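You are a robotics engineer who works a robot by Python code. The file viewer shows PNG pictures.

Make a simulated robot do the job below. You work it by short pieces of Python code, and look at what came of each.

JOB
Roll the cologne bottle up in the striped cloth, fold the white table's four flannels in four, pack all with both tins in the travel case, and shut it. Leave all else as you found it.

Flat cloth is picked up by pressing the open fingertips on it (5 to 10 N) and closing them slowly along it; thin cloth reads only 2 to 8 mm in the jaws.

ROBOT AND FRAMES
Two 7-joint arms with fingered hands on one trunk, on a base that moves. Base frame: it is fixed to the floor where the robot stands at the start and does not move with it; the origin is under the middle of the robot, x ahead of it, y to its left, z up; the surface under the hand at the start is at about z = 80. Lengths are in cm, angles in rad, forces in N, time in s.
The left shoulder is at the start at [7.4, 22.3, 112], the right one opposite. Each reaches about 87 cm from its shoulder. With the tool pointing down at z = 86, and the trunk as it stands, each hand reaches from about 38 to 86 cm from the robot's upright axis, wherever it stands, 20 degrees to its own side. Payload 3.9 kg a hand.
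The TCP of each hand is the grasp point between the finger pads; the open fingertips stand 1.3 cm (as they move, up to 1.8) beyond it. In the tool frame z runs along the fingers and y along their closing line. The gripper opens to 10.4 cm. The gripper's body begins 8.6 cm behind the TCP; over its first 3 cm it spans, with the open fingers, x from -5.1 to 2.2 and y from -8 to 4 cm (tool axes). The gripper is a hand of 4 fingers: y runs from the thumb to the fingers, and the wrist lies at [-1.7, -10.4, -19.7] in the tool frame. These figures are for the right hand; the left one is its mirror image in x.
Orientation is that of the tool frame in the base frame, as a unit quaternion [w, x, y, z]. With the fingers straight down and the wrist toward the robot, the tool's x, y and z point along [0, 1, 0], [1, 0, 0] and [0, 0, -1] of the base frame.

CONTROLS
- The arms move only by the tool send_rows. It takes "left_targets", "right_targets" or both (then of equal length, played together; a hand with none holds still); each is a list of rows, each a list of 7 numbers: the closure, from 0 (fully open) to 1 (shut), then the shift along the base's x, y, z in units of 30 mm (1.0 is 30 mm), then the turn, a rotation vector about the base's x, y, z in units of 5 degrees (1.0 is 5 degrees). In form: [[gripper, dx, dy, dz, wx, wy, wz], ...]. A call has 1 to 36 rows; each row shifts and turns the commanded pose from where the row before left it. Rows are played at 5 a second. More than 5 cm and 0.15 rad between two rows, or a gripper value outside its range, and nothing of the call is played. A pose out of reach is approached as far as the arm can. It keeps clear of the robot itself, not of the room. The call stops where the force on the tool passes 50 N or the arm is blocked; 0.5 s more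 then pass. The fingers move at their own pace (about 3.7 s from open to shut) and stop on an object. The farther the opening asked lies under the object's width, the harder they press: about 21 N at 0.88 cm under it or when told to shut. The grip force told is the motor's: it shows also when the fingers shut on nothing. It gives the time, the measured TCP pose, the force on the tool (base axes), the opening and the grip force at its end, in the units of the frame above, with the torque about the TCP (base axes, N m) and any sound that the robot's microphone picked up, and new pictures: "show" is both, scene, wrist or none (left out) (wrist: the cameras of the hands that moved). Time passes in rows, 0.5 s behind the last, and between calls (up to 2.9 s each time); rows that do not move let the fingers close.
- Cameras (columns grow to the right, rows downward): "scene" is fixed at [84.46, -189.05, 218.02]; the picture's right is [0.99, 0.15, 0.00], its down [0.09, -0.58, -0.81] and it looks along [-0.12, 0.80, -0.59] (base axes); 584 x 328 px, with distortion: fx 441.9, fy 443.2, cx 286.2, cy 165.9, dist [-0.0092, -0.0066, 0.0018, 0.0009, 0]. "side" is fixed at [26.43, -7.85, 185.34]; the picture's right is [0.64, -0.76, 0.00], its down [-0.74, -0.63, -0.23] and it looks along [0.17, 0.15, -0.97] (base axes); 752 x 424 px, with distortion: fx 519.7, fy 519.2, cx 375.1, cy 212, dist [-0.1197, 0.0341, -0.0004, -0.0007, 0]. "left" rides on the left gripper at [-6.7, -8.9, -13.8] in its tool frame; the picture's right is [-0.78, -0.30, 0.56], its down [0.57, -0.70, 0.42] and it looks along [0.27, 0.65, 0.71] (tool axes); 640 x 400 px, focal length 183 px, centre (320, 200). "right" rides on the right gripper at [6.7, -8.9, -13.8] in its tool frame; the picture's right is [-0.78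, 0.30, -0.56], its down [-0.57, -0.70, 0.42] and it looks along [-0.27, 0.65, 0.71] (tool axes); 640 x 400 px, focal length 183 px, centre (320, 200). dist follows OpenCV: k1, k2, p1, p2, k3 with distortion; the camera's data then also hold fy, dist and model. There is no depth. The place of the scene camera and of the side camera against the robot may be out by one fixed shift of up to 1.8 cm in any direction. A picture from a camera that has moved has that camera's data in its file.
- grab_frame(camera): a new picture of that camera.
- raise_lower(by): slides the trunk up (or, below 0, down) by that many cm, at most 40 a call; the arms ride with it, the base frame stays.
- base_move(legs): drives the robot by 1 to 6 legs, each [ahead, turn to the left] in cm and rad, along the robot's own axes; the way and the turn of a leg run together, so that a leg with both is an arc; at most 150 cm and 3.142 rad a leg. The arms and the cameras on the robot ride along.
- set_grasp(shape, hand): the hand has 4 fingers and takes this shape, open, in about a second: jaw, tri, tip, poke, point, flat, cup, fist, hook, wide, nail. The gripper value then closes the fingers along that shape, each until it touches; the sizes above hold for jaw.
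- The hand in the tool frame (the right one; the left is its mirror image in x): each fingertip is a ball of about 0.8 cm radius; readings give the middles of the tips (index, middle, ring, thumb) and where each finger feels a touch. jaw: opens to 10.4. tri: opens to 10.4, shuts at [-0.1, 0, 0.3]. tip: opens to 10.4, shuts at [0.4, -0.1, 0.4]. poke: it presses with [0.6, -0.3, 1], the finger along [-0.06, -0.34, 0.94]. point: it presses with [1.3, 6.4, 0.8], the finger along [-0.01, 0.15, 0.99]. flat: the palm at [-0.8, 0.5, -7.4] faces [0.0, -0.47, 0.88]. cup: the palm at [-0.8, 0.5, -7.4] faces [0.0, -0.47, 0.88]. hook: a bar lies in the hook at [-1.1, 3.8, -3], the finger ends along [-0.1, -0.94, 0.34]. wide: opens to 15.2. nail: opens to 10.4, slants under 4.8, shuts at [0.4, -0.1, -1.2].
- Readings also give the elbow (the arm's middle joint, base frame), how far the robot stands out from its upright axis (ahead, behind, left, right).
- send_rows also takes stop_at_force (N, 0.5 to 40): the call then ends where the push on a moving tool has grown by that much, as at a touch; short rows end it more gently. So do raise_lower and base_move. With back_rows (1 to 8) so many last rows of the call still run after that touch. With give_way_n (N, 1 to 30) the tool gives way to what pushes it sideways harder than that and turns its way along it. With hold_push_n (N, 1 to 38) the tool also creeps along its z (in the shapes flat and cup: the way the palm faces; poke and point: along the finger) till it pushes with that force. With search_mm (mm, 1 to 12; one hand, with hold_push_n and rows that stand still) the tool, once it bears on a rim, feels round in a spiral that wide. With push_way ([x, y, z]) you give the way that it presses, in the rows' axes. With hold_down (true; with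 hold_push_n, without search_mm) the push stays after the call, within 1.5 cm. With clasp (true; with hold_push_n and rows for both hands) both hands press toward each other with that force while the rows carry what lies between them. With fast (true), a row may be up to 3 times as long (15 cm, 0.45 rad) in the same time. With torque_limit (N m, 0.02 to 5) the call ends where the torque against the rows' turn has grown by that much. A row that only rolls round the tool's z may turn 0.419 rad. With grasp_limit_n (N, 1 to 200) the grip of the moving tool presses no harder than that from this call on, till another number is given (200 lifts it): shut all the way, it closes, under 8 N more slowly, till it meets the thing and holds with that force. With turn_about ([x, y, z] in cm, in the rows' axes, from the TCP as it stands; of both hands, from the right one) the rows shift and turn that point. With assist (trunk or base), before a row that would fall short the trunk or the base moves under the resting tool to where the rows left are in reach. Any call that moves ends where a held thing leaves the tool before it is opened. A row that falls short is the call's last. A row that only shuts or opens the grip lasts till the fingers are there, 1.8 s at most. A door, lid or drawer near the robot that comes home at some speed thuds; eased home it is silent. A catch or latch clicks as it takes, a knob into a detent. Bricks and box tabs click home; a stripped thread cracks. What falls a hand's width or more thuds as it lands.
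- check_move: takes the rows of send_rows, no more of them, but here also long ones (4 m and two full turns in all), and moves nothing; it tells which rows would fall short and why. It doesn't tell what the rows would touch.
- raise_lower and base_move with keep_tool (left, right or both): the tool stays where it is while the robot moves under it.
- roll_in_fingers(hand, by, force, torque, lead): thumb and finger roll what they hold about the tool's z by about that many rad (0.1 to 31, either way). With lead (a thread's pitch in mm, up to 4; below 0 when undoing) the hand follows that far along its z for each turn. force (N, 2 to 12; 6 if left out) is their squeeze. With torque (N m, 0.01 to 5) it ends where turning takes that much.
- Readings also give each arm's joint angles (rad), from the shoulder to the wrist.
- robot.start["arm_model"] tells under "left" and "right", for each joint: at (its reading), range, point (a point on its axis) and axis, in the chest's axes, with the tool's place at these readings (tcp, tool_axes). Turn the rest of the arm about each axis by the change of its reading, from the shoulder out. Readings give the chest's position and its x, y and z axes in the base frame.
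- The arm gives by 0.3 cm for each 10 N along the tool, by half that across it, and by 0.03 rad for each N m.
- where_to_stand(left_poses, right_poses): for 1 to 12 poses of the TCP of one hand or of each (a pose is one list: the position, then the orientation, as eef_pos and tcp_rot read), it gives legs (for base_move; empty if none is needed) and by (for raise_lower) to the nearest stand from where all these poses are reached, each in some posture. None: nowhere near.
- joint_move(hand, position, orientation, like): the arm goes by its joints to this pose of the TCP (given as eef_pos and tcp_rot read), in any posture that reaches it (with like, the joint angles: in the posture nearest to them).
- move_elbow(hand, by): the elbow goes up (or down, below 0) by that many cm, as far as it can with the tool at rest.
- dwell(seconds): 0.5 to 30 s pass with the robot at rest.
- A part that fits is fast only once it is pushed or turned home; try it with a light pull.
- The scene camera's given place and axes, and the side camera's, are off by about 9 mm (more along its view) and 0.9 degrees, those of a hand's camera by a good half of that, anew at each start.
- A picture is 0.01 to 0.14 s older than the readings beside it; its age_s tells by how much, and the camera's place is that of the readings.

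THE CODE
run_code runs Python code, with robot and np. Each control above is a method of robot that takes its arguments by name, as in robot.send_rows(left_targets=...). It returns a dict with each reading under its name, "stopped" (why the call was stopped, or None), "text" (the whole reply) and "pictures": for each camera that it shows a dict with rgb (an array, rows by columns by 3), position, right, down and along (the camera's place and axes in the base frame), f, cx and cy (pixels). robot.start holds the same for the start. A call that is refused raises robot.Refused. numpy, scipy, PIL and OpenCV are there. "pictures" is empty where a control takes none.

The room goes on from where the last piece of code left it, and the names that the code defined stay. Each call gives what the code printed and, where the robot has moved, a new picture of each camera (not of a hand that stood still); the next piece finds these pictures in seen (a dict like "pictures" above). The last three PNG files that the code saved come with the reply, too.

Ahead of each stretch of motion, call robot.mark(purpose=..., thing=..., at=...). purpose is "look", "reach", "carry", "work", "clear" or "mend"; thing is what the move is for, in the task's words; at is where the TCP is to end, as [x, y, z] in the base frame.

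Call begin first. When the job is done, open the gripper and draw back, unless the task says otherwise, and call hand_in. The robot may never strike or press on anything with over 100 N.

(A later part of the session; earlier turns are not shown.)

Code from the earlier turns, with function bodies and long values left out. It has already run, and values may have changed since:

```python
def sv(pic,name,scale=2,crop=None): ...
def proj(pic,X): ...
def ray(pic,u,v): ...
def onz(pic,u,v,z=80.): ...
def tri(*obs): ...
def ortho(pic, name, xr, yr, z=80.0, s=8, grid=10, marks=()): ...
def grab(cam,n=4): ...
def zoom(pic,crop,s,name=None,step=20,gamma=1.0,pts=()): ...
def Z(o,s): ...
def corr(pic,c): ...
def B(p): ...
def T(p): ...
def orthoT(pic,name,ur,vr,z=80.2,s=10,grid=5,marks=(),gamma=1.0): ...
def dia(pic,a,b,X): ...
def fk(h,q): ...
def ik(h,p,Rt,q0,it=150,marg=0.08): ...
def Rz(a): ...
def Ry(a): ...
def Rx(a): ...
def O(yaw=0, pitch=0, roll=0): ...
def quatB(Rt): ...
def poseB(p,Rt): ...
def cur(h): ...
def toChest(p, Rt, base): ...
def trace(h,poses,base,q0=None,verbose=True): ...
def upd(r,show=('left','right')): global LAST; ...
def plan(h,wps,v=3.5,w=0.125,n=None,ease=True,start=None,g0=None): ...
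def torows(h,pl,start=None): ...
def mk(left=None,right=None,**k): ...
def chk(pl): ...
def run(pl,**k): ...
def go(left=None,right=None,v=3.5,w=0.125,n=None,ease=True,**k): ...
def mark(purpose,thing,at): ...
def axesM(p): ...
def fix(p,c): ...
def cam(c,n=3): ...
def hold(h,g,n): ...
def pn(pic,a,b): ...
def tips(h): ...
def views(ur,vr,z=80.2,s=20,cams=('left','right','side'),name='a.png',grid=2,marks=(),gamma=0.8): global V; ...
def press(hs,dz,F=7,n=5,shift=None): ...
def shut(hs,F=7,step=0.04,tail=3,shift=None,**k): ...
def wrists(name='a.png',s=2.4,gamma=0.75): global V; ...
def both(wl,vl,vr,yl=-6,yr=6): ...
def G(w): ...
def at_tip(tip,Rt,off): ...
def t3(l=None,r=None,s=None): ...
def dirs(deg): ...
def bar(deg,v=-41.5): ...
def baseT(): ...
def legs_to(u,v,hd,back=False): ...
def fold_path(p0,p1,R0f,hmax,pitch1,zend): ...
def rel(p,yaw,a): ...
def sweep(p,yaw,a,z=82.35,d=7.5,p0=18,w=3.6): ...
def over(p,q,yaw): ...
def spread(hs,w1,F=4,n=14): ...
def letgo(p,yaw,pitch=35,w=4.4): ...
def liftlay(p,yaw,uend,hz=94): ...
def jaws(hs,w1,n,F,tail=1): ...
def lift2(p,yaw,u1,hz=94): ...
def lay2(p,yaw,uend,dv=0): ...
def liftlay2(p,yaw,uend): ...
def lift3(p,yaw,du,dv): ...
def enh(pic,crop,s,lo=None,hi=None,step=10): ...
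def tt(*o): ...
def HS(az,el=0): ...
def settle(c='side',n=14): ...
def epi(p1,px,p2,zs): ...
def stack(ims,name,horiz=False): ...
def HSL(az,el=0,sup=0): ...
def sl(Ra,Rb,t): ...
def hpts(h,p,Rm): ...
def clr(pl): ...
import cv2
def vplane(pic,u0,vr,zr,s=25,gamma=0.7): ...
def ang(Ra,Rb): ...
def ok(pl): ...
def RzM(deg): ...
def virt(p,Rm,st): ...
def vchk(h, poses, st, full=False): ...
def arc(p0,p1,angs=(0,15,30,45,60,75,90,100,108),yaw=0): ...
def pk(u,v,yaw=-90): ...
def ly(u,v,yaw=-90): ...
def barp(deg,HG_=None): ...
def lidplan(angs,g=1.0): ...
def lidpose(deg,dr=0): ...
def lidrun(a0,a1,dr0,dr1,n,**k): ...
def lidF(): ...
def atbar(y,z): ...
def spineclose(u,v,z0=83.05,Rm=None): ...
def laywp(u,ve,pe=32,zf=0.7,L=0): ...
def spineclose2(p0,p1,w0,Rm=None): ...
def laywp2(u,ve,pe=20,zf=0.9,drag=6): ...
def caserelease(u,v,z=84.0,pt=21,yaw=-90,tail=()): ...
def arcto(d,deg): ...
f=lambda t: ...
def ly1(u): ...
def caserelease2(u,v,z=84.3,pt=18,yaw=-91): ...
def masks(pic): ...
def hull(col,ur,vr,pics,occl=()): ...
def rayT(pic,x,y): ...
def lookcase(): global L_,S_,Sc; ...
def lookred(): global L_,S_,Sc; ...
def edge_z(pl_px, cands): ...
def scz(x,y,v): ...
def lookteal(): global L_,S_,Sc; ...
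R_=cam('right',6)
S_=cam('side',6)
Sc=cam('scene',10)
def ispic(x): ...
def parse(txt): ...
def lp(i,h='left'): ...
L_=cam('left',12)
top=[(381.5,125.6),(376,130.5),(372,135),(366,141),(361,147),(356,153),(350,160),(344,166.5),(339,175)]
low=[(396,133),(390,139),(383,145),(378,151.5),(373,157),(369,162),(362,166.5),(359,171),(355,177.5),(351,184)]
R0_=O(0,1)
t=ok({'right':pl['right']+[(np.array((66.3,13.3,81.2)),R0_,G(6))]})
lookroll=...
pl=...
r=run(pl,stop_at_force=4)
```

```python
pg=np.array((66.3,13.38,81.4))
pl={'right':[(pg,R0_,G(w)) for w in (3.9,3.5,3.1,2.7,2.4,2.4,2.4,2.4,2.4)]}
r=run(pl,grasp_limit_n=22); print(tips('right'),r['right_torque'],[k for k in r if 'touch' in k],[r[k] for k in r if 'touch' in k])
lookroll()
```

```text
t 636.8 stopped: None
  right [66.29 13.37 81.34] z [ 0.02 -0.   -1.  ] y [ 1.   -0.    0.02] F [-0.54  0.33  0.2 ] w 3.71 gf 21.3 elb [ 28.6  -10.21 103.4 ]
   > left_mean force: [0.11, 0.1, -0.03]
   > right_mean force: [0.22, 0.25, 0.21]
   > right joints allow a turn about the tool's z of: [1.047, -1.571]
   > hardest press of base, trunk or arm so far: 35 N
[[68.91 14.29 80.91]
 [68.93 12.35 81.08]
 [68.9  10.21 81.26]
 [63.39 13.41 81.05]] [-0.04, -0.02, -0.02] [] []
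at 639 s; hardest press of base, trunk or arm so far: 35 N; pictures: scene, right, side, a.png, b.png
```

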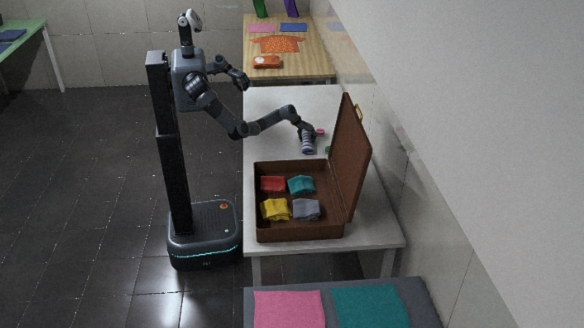

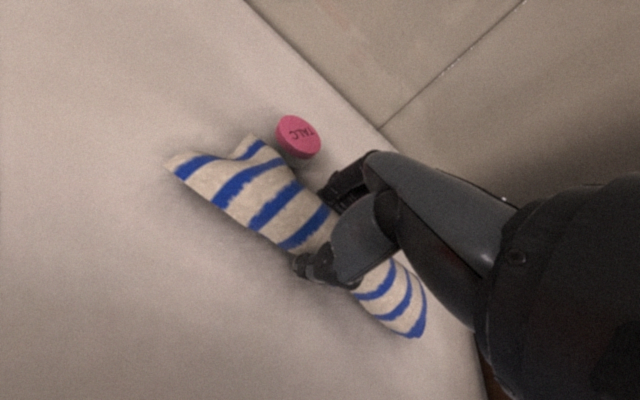

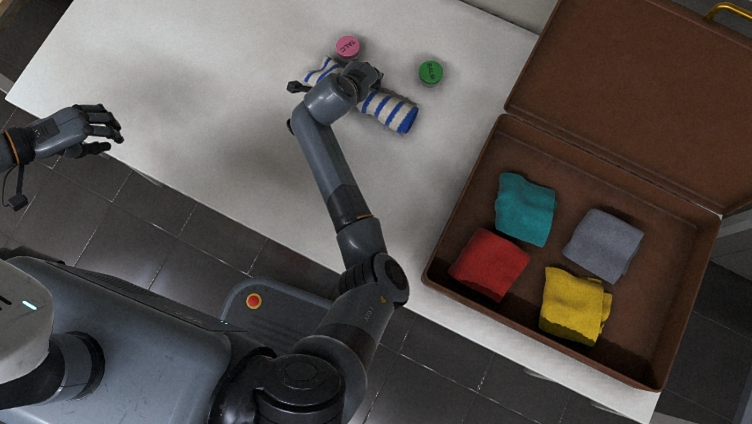

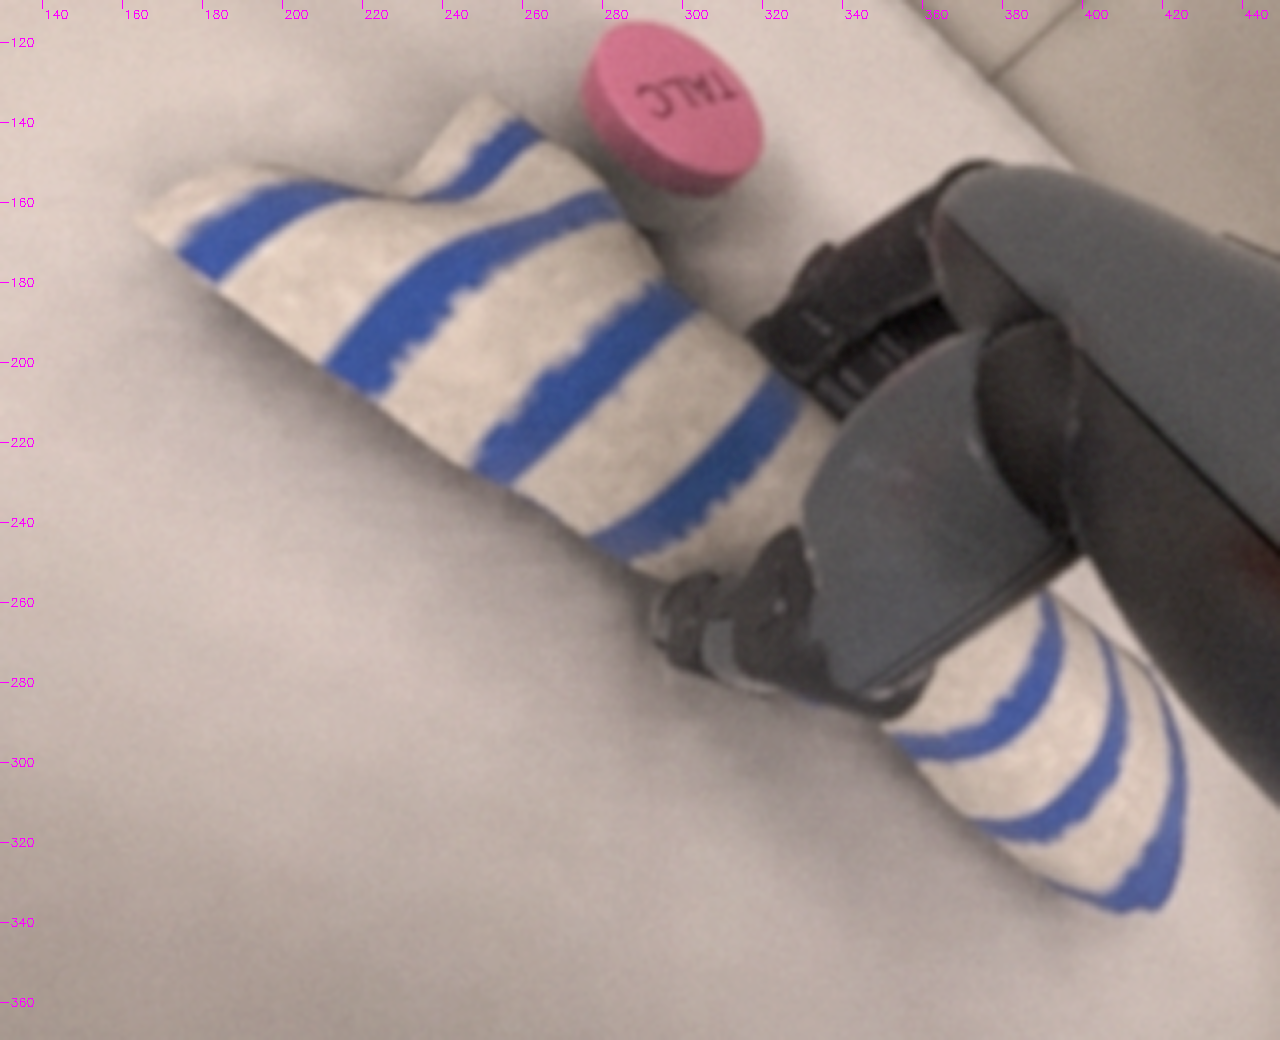

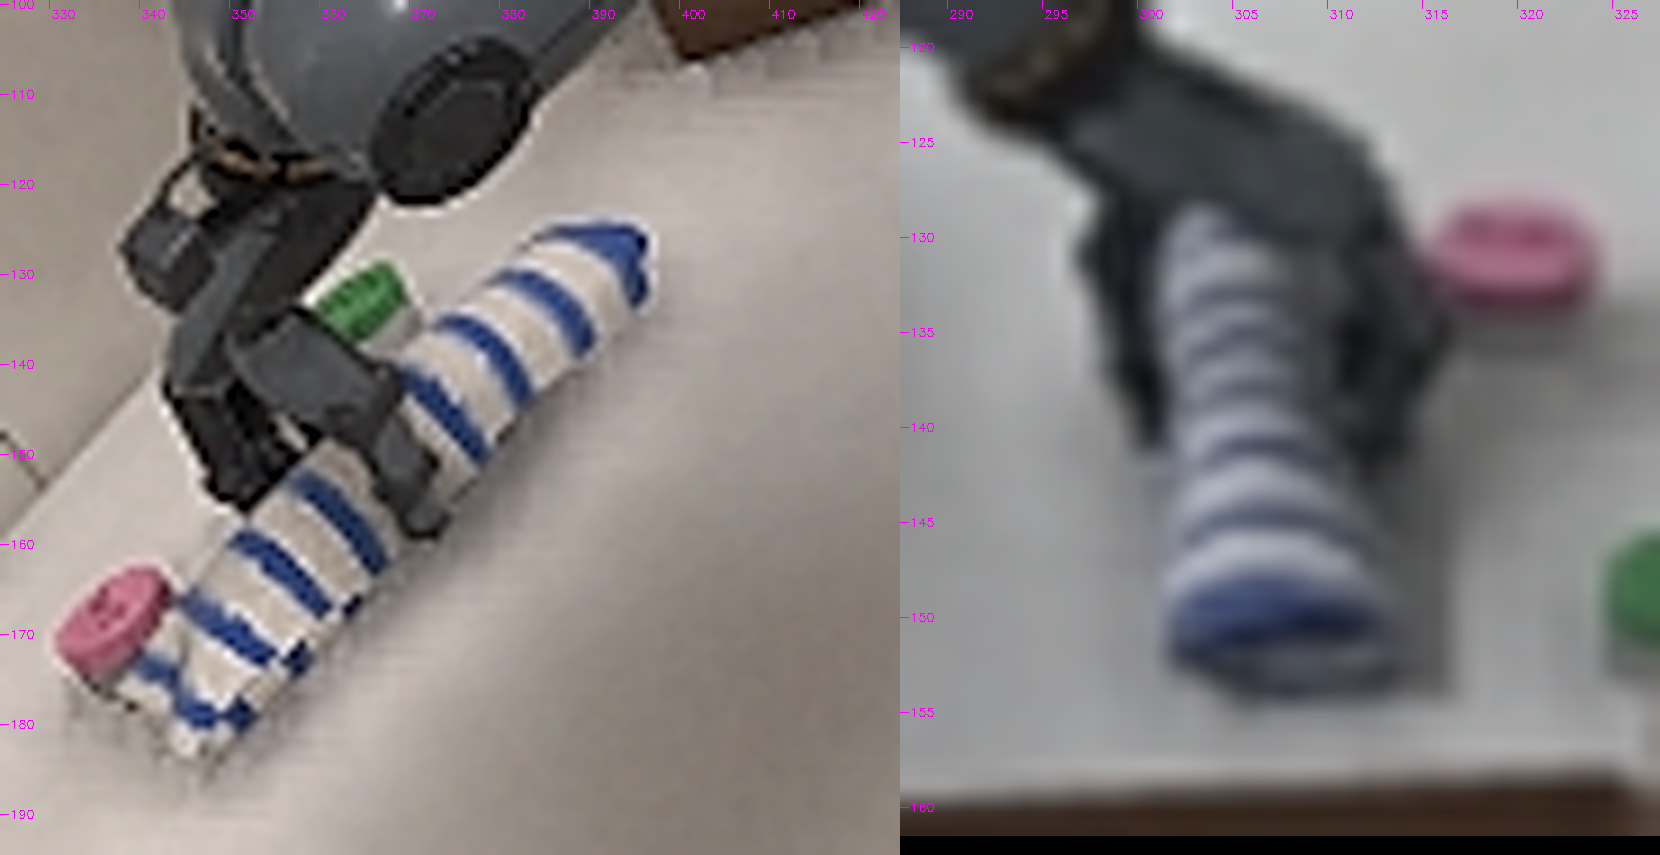

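```python
gR=G(2.4)
pl={'right':[(pg+[0,0,dz],R0_,gR) for dz in (0.3,0.8,1.4,1.9,2.1,2.1,2.1,2.1)]}
mark('carry','cologne bottle rolled in the striped cloth',(54,-60.2,82))
r=run(pl); print(tips('right'),T(r['right_torque']))
lookroll()
```

```text
t 640.4 stopped: None
  right [66.3  13.33 83.5 ] z [ 0.01  0.   -1.  ] y [1.   0.   0.01] F [ 0.39 -0.09 -2.6 ] w 3.68 gf 21.0 elb [ 28.71 -10.62 103.51]
   > left_mean force: [0.1, 0.07, 0.07]
   > right_mean force: [0.0, -0.02, -2.54]
   > right_touch: [-, -, -, [-0.05, -2.11, -0.17]]
   > right joints allow a turn about the tool's z of: [1.222, -1.745]
   > hardest press of base, trunk or arm so far: 35 N
[[68.97 14.31 83.14]
 [68.94 12.33 83.22]
 [68.93 10.19 83.38]
 [63.4  13.35 83.23]] [0.05 0.01 0.01]
at 642 s; hardest press of base, trunk or arm so far: 35 N; pictures: scene, right, side, a.png, b.png
```

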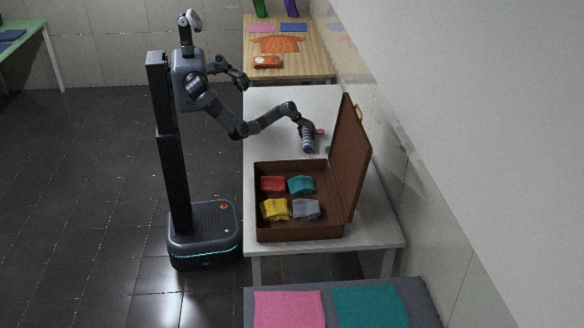

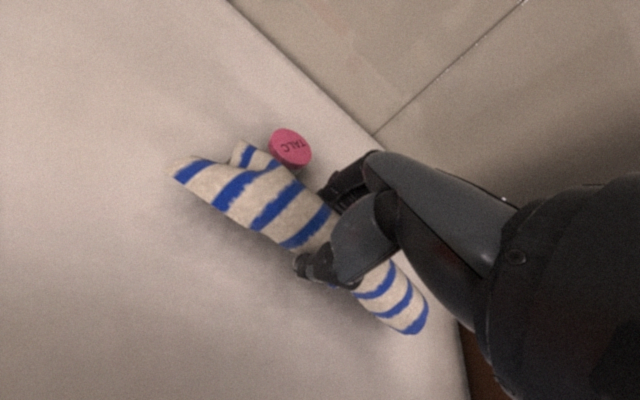

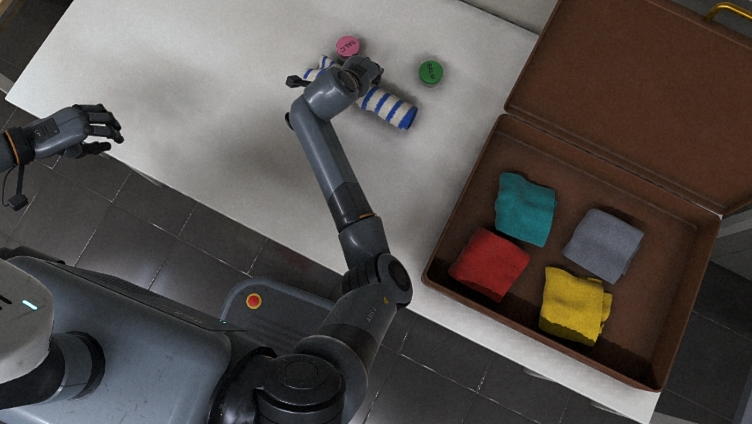

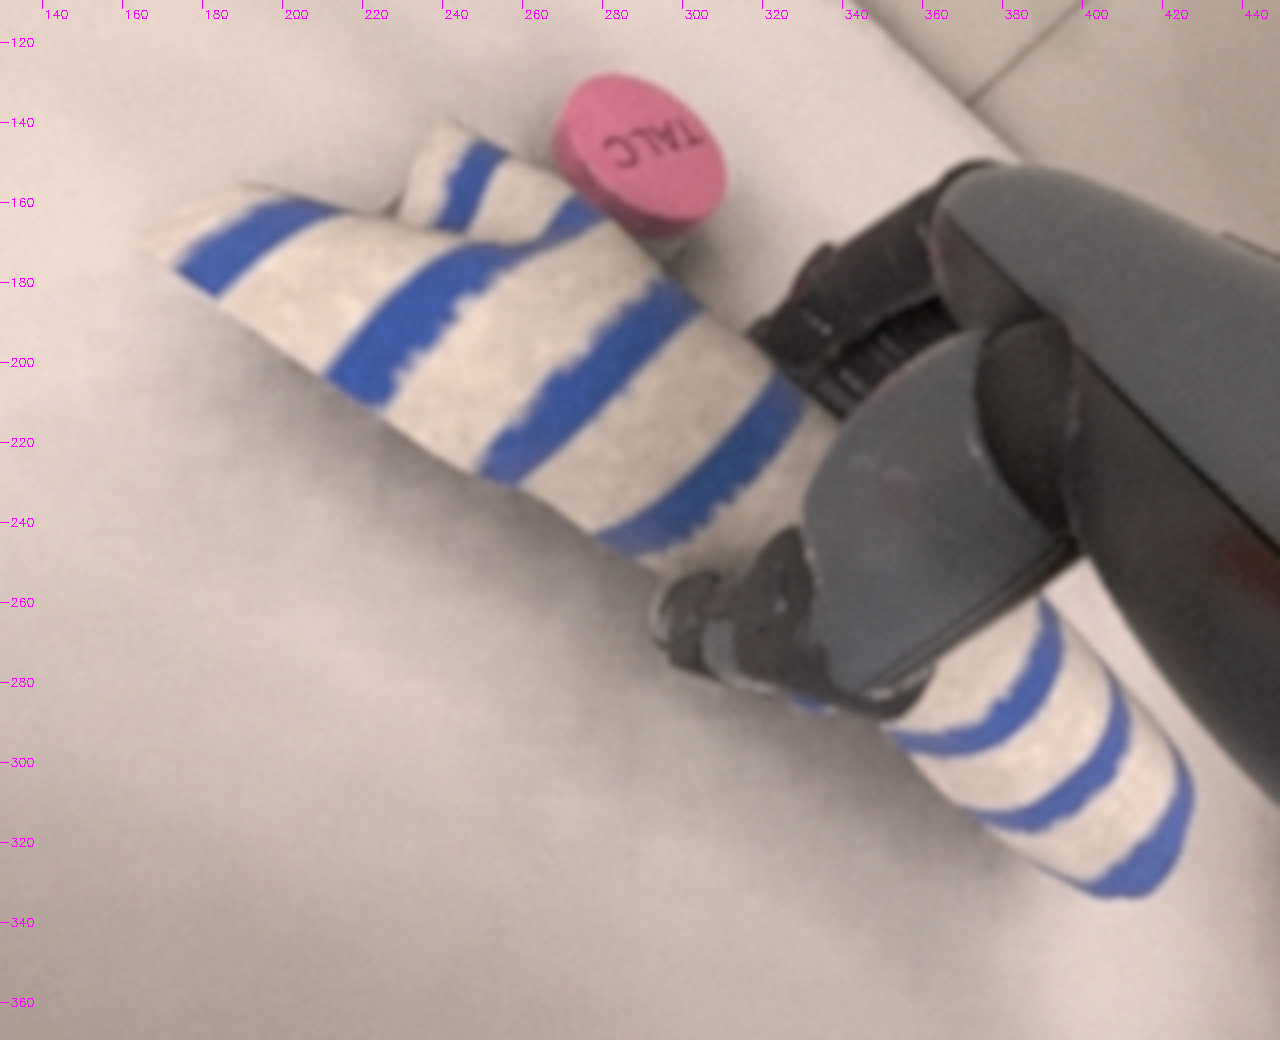

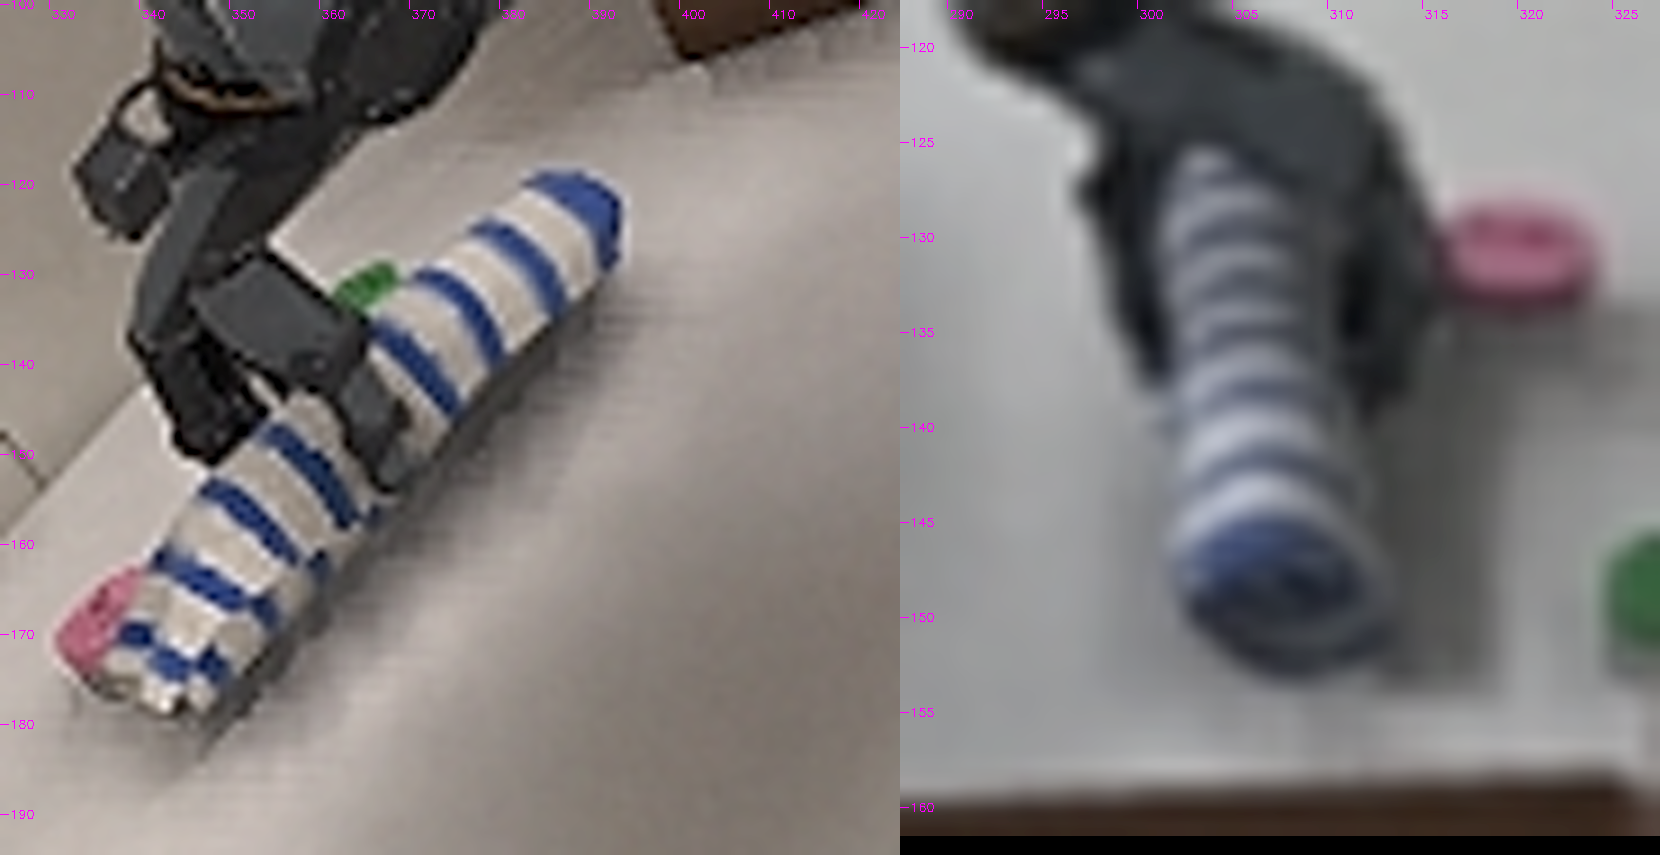

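```python
Rpl=O(-90,4)
pl=mk(right=[((65.2,11.5,89),O(-2,2),gR),((61,1,94),O(-15,3),gR),((56,-25,95.5),O(-52,4),gR),((53.8,-50,95),O(-84,4),gR),((53.5,-59.6,91.5),Rpl,gR)],v=3.0,w=0.085)
tail=plan('right',[((53.5,-59.8,81.8),Rpl,gR)],start=(pl['right'][-1][0],Rpl),g0=gR,v=3)
print(len(pl['right']),len(tail))
t=ok(pl); print(t)
print(vchk('right',[(p_,R__) for p_,R__,_ in (pl['right']+tail)[::2]+tail[-1:]],baseT()))
_=trace('right',[(p_,R__) for p_,R__,_ in (pl['right']+tail)[::5]+tail[-1:]],baseT())
```

```text
32 5
every row is in reach
every row is in reach
right [66.13 13.12 84.76] e0.000 [ 0.57  0.24 -0.75  1.32  0.01 -1.18  1.01] elb [ 28.73 -10.93 103.49] wr [ 55.36  11.41 104.24]
right [62.47  5.33 92.92] e0.000 [ 0.41  0.34 -0.6   1.74 -0.06 -1.49  1.  ] elb [ 25.31 -15.26 101.82] wr [ 51.01   5.71 112.08]
right [58.99 -7.17 94.8 ] e0.000 [ 0.2   0.41 -0.39  1.96 -0.15 -1.62  1.04] elb [ 20.02 -18.97 100.4 ] wr [ 47.93  -3.38 113.83]
right [ 56.63 -20.28  95.45] e0.000 [ 0.08  0.44 -0.14  1.99 -0.18 -1.67  1.08] elb [ 16.6  -21.25 100.26] wr [ 47.2  -13.1  114.37]
right [ 55.06 -33.4   95.45] e0.000 [ 0.05  0.5   0.1   1.87 -0.15 -1.66  1.13] elb [ 16.05 -23.51 101.24] wr [ 48.16 -23.7  114.33]
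right [ 53.98 -46.53  95.14] e0.000 [ 0.12  0.62  0.27  1.57 -0.11 -1.61  1.2 ] elb [ 18.28 -26.33 103.64] wr [ 50.16 -35.25 114.02]
right [ 53.52 -58.54  92.01] e0.000 [ 0.26  0.78  0.28  1.08 -0.04 -1.38  1.27] elb [ 21.92 -29.14 107.76] wr [ 51.69 -46.77 110.9 ]
right [ 53.5  -59.77  83.01] e0.000 [ 0.34  0.75  0.15  0.73 -0.05 -1.11  1.39] elb [ 24.14 -27.9  107.97] wr [ 51.82 -47.98 101.9 ]
right [ 53.5 -59.8  81.8] e0.000 [ 0.36  0.75  0.12  0.67 -0.05 -1.07  1.41] elb [ 24.68 -27.65 108.12] wr [ 51.82 -48.01 100.68]
at 646 s; hardest press of base, trunk or arm so far: 35 N; pictures: scene, side
```

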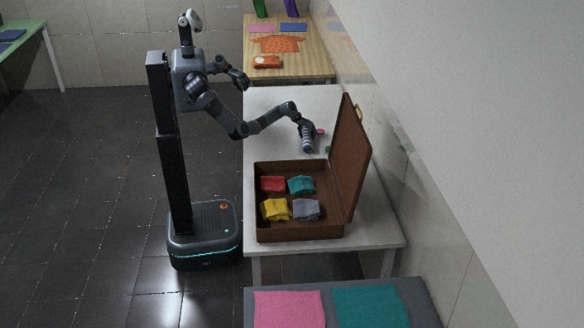

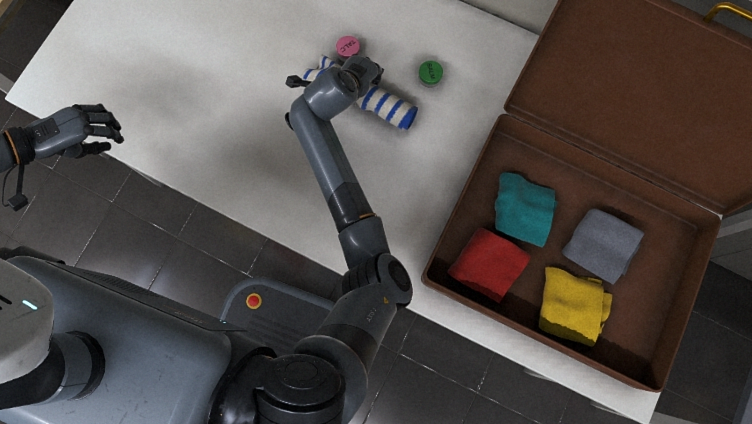

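```python
R2=cam('right',1)
ga=cv2.cvtColor(R_['rgb'],cv2.COLOR_RGB2GRAY); gb=cv2.cvtColor(R2['rgb'],cv2.COLOR_RGB2GRAY)
pts=np.float32([[215,200],[250,222],[280,185],[325,205],[280,240],[385,285],[405,310]]).reshape(-1,1,2)
nx,stt,_=cv2.calcOpticalFlowPyrLK(ga,gb,pts,None,winSize=(25,25))
d=(nx-pts).reshape(-1,2); print(d.round(1))
if np.median(np.linalg.norm(d,axis=1))<2.5:
    r=run(pl); print(tips('right'),T(r['right_torque']))
    R_=cam('right',1); S_=cam('side',1); Sc=cam('scene',2)
    zoom(R_,(60,60,500,400),3,'a.png',20,0.7)
    stack([zoom(Sc,(245,165,355,245),7,None,10,0.7),zoom(S_,(540,200,740,400),4,None,20,0.7)],'b.png',True)
```

```text
[[ 0.1  0.7]
 [ 0.6  0.1]
 [-4.8  5. ]
 [ 0.   0.3]
 [-0.1  0.1]
 [ 0.2 -0.2]
 [ 0.7 -1.1]]
t 655.6 stopped: None
  right [ 53.42 -59.63  91.5 ] z [ 0.   -0.07 -1.  ] y [ 0.   -1.    0.07] F [-0.29 -0.34 -2.4 ] w 3.65 gf 21.0 elb [ 21.74 -30.05 108.7 ]
   > right joints allow a turn about the tool's z of: [0.524, -1.745]
   > hardest press of base, trunk or arm so far: 35 N
[[ 54.41 -62.32  91.3 ]
 [ 52.43 -62.29  91.39]
 [ 50.29 -62.26  91.55]
 [ 53.39 -56.83  91.05]] [ 0.05 -0.09  0.07]
at 656 s; hardest press of base, trunk or arm so far: 35 N; pictures: scene, right, side, a.png, b.png
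```

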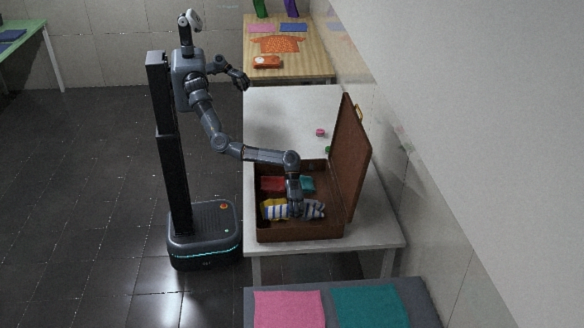

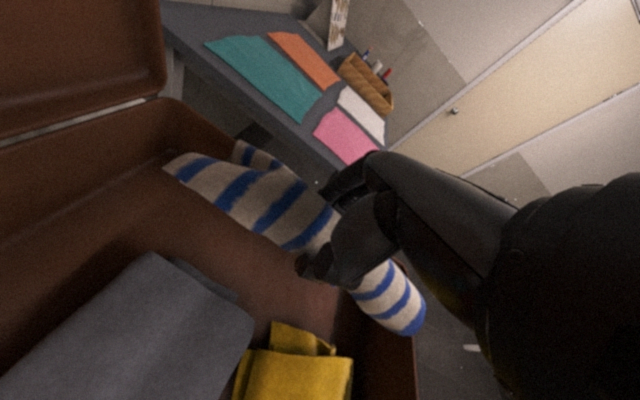

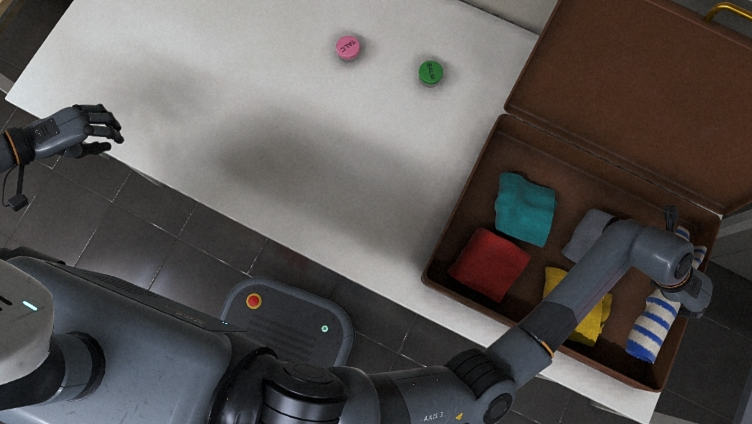

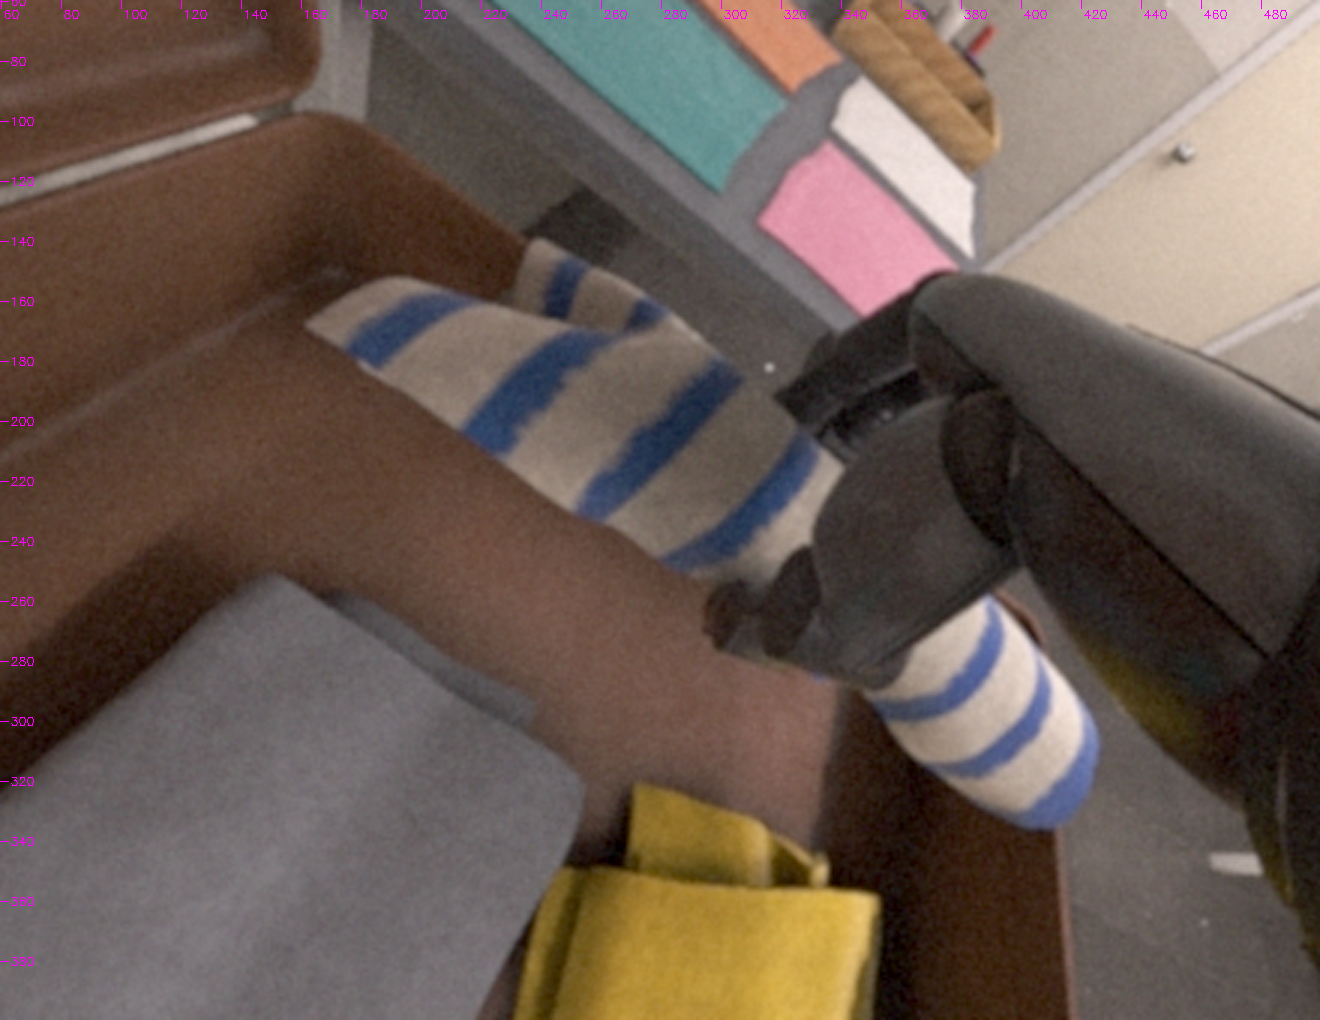

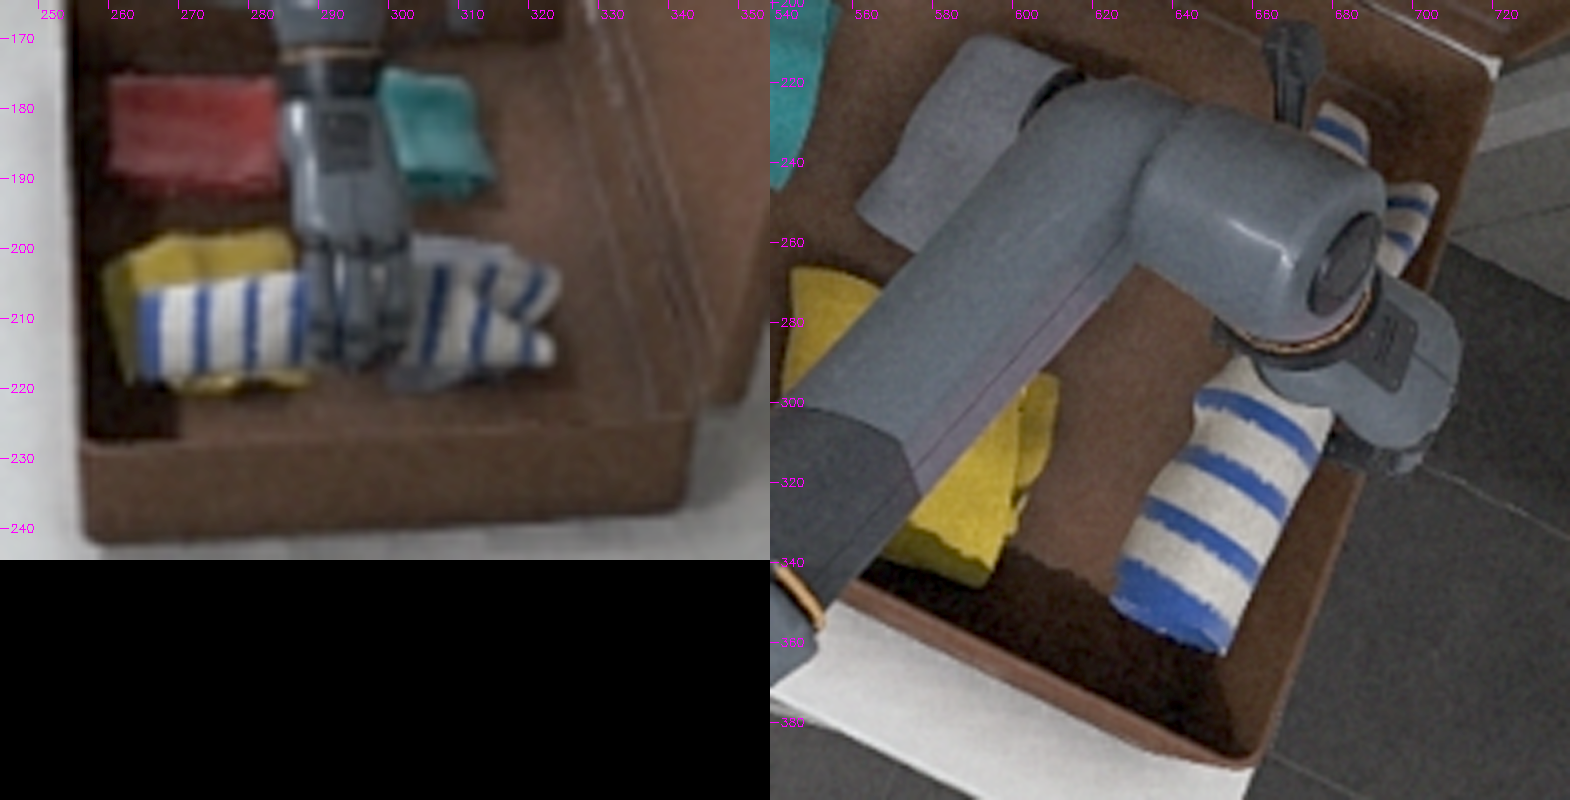

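```python
for nm,(x,y,z) in dict(wall_top1=(200,118,88.1),wall_top2=(232,138,88.1),wall_near=(400,263,88.1),front_top=(412,345,88.1),front_top2=(417,395,88.1),yellow1=(272,322,81),yellow2=(312,334,81.5),grey_top=(150,251,83.5),grey_low=(236,295,81),floorcorner=(172,150,80.6)).items():
    p,d=rayT(R_,x,y); print(nm,np.round(p+d*(z-p[2])/d[2],1))
print('roll near end',tt((R_,413,333),(S_,632,356)), tt((S_,653,362),(Sc,265,212)))
```

```text
wall_top1 [ 70.  -66.8  88.1]
wall_top2 [ 66.4 -67.3  88.1]
wall_near [ 36.2 -67.2  88.1]
front_top [ 34.8 -56.9  88.1]
front_top2 [ 34.6 -52.5  88.1]
yellow1 [ 50.4 -54.   81. ]
yellow2 [ 45.  -54.6  81.5]
grey_top [ 64.5 -54.4  83.5]
grey_low [ 55.6 -54.8  81. ]
floorcorner [ 72.4 -66.4  80.6]
roll near end (array([ 39.21, -56.94,  91.43]), [0.3, 0.3]) (array([ 39.83, -60.76,  92.55]), [0.1, 0.1])
at 656 s; hardest press of base, trunk or arm so far: 35 N; pictures: none, as the robot has not moved
```

```python
pl=mk(right=[((53.6,-60.1,88),Rpl,gR),((53.6,-60.1,83.6),Rpl,gR)],v=2.0)
r=run(pl)
if not r['stopped']:
    r=run({'right':[(np.array((53.6,-60.1,z)),Rpl,gR) for z in (83.1,82.6,82.2,81.9,81.6,81.3)]},stop_at_force=3.5)
print(tips('right'))
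def lookstrip():
    global R_,S_,Sc
    R_=cam('right',3); S_=cam('side',3); Sc=cam('scene',4)
    zoom(R_,(60,60,500,400),3,'a.png',20,0.65)
    stack([zoom(Sc,(245,165,355,245),7,None,10,0.7),zoom(S_,(540,200,740,400),4,None,20,0.7)],'b.png',True)
lookstrip()
```

```text
t 657.2 stopped: None
  right [ 53.63 -60.04  83.62] z [-0.01 -0.07 -1.  ] y [-0.   -1.    0.07] F [-0.15  0.24 -2.  ] w 3.65 gf 20.9 elb [ 24.18 -28.39 108.5 ]
   > right joints allow a turn about the tool's z of: [0.349, -1.396]
   > hardest press of base, trunk or arm so far: 35 N
t 659.2 stopped: stopped in row 6 (right hand): the force on the tool changed by as much as was asked; the commanded pose now lies on the row's line, as far along as the tool got
  right [ 53.68 -60.15  82.  ] z [ 0.   -0.07 -1.  ] y [-0.   -1.    0.07] F [ 0.03 -0.73 -0.8 ] w 3.65 gf 21.3 elb [ 25.03 -27.86 108.6 ]
   > right joints allow a turn about the tool's z of: [0.175, -1.396]
   > hardest press of base, trunk or arm so far: 35 N
   > stopped in row 6 (right hand): the force on the tool changed by as much as was asked; the commanded pose now lies on the row's line, as far along as the tool got
[[ 54.65 -62.84  81.78]
 [ 52.54 -62.8   81.87]
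 [ 50.53 -62.76  82.03]
 [ 53.67 -57.34  81.57]]
at 660 s; hardest press of base, trunk or arm so far: 35 N; pictures: scene, right, side, a.png, b.png
```

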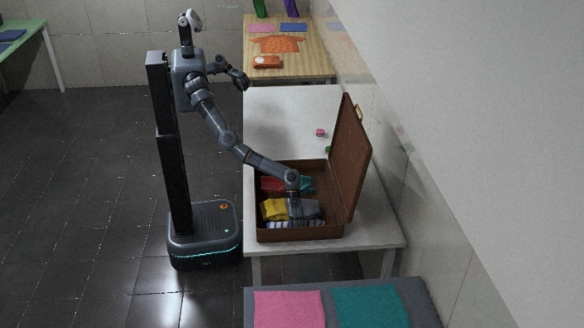

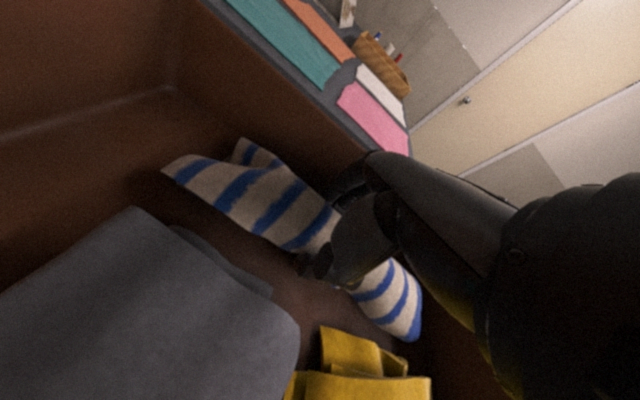

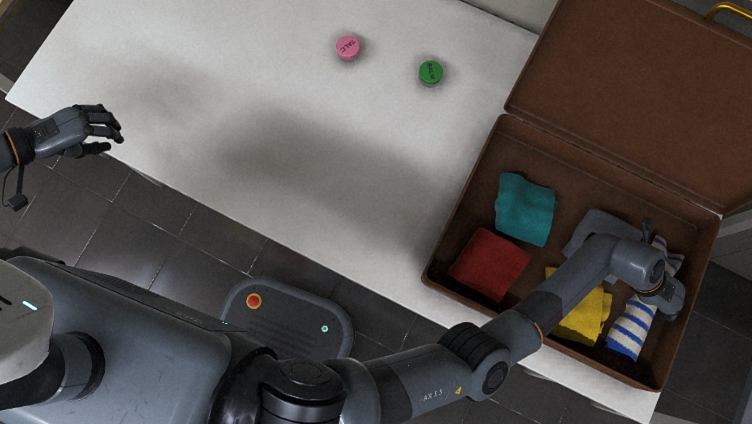

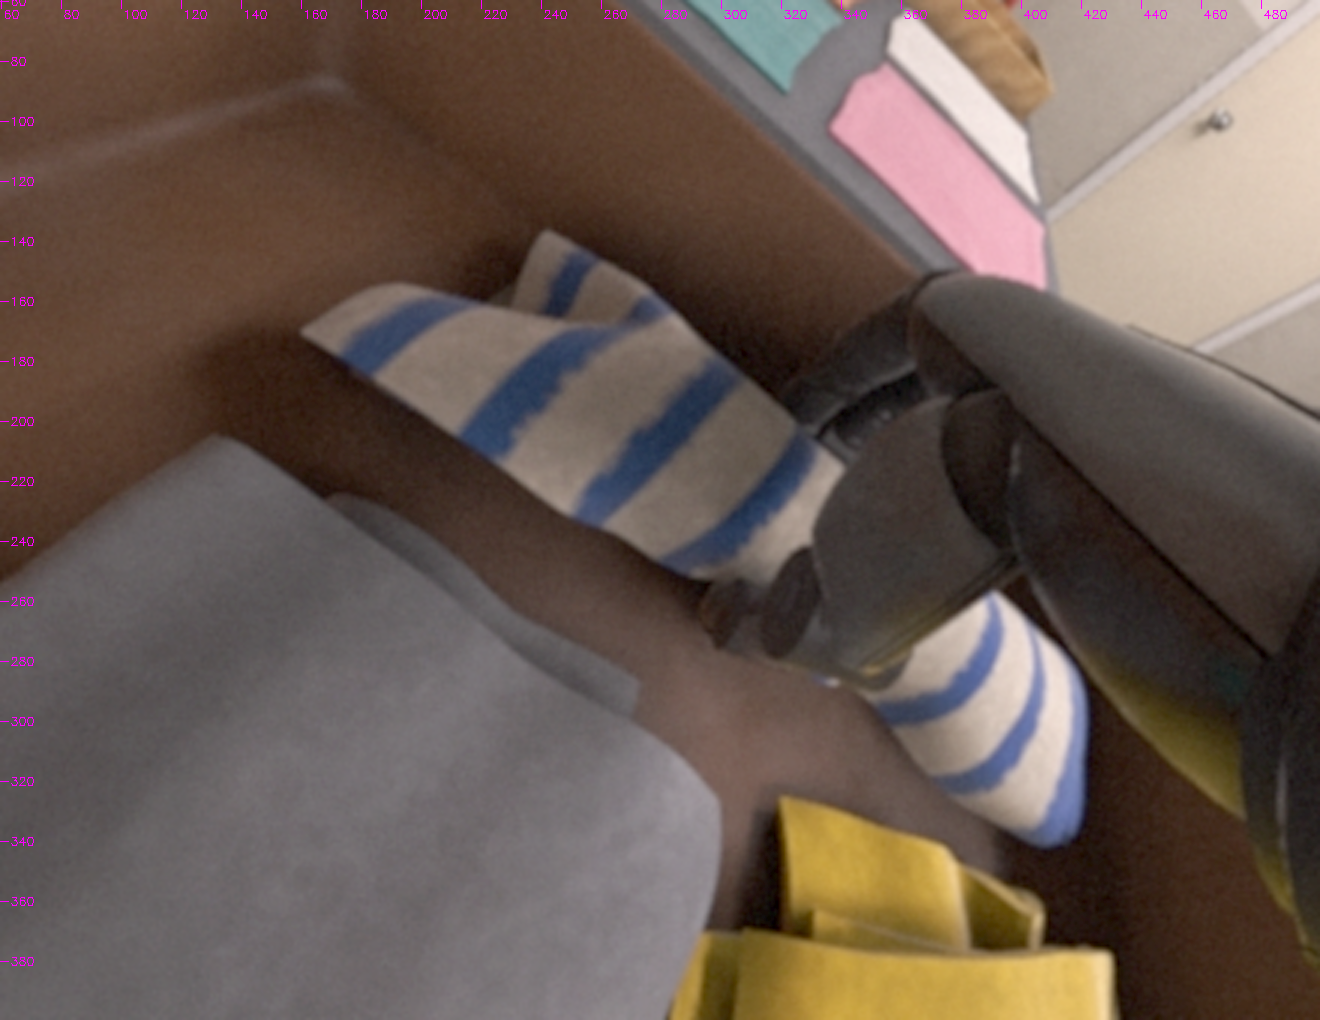

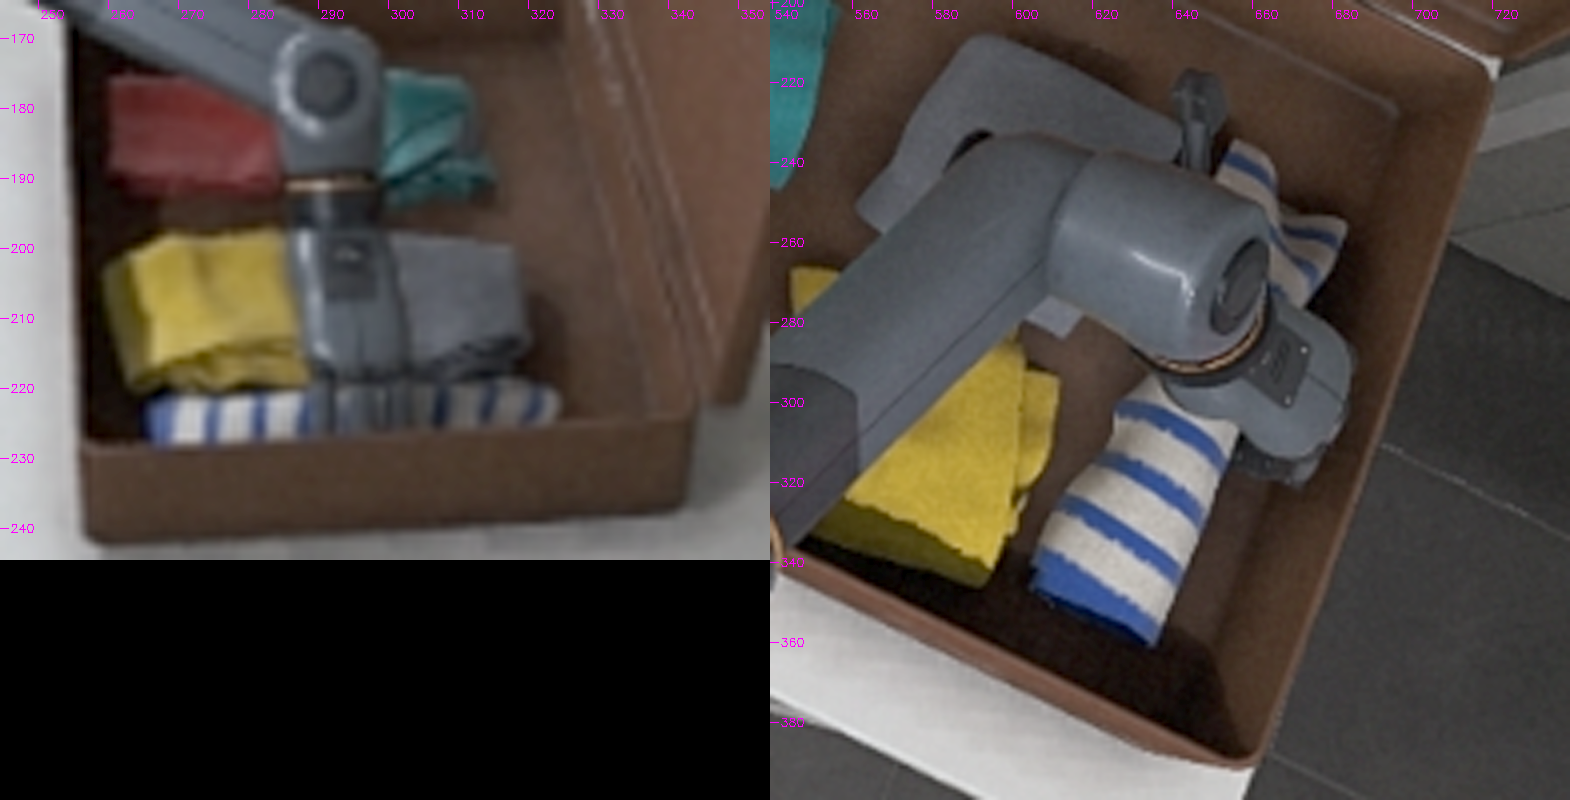

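```python
seq=[(0,82.0,3.8),(0.05,82.0,4.4),(0.15,82.05,5.0),(0.3,82.1,5.6),(0.45,82.1,6.2),(0.65,82.3,6.8),(0.85,82.8,7.3),(0.95,83.6,7.5),(1.0,84.8,7.5),(1.0,86.4,7.5),(1.1,88.6,7.5),(1.6,91.2,7.5)]
pl={'right':[(np.array((53.65,-60.12+d,z)),Rpl,G(w)) for d,z,w in seq]}
pl['right']+=plan('right',[((53.8,-54,95.5),O(-82,8),G(7.5)),((54.5,-44,98),O(-62,12),G(7.8))],start=pl['right'][-1][:2],g0=G(7.5),v=3.5)
t=ok(pl); print(len(pl['right']),t)
if 'every row' in t:
    mark('clear','cologne bottle rolled in the striped cloth',(54.5,-44,98))
    r=run(pl,grasp_limit_n=200); settle('side',6); lookstrip()
```

```text
19 every row is in reach
t 668.1 stopped: None
  right [ 54.46 -43.92  97.94] z [ 0.1  -0.19 -0.98] y [ 0.46 -0.86  0.21] F [ 0.19 -0.05  0.  ] w 7.81 gf 0.0 elb [ 13.24 -28.95 104.6 ]
   > right joints allow a turn about the tool's z of: [2.618, -4.189]
   > hardest press of base, trunk or arm so far: 35 N
settle 0 5.0
at 668 s; hardest press of base, trunk or arm so far: 35 N; pictures: scene, right, side, a.png, b.png
```

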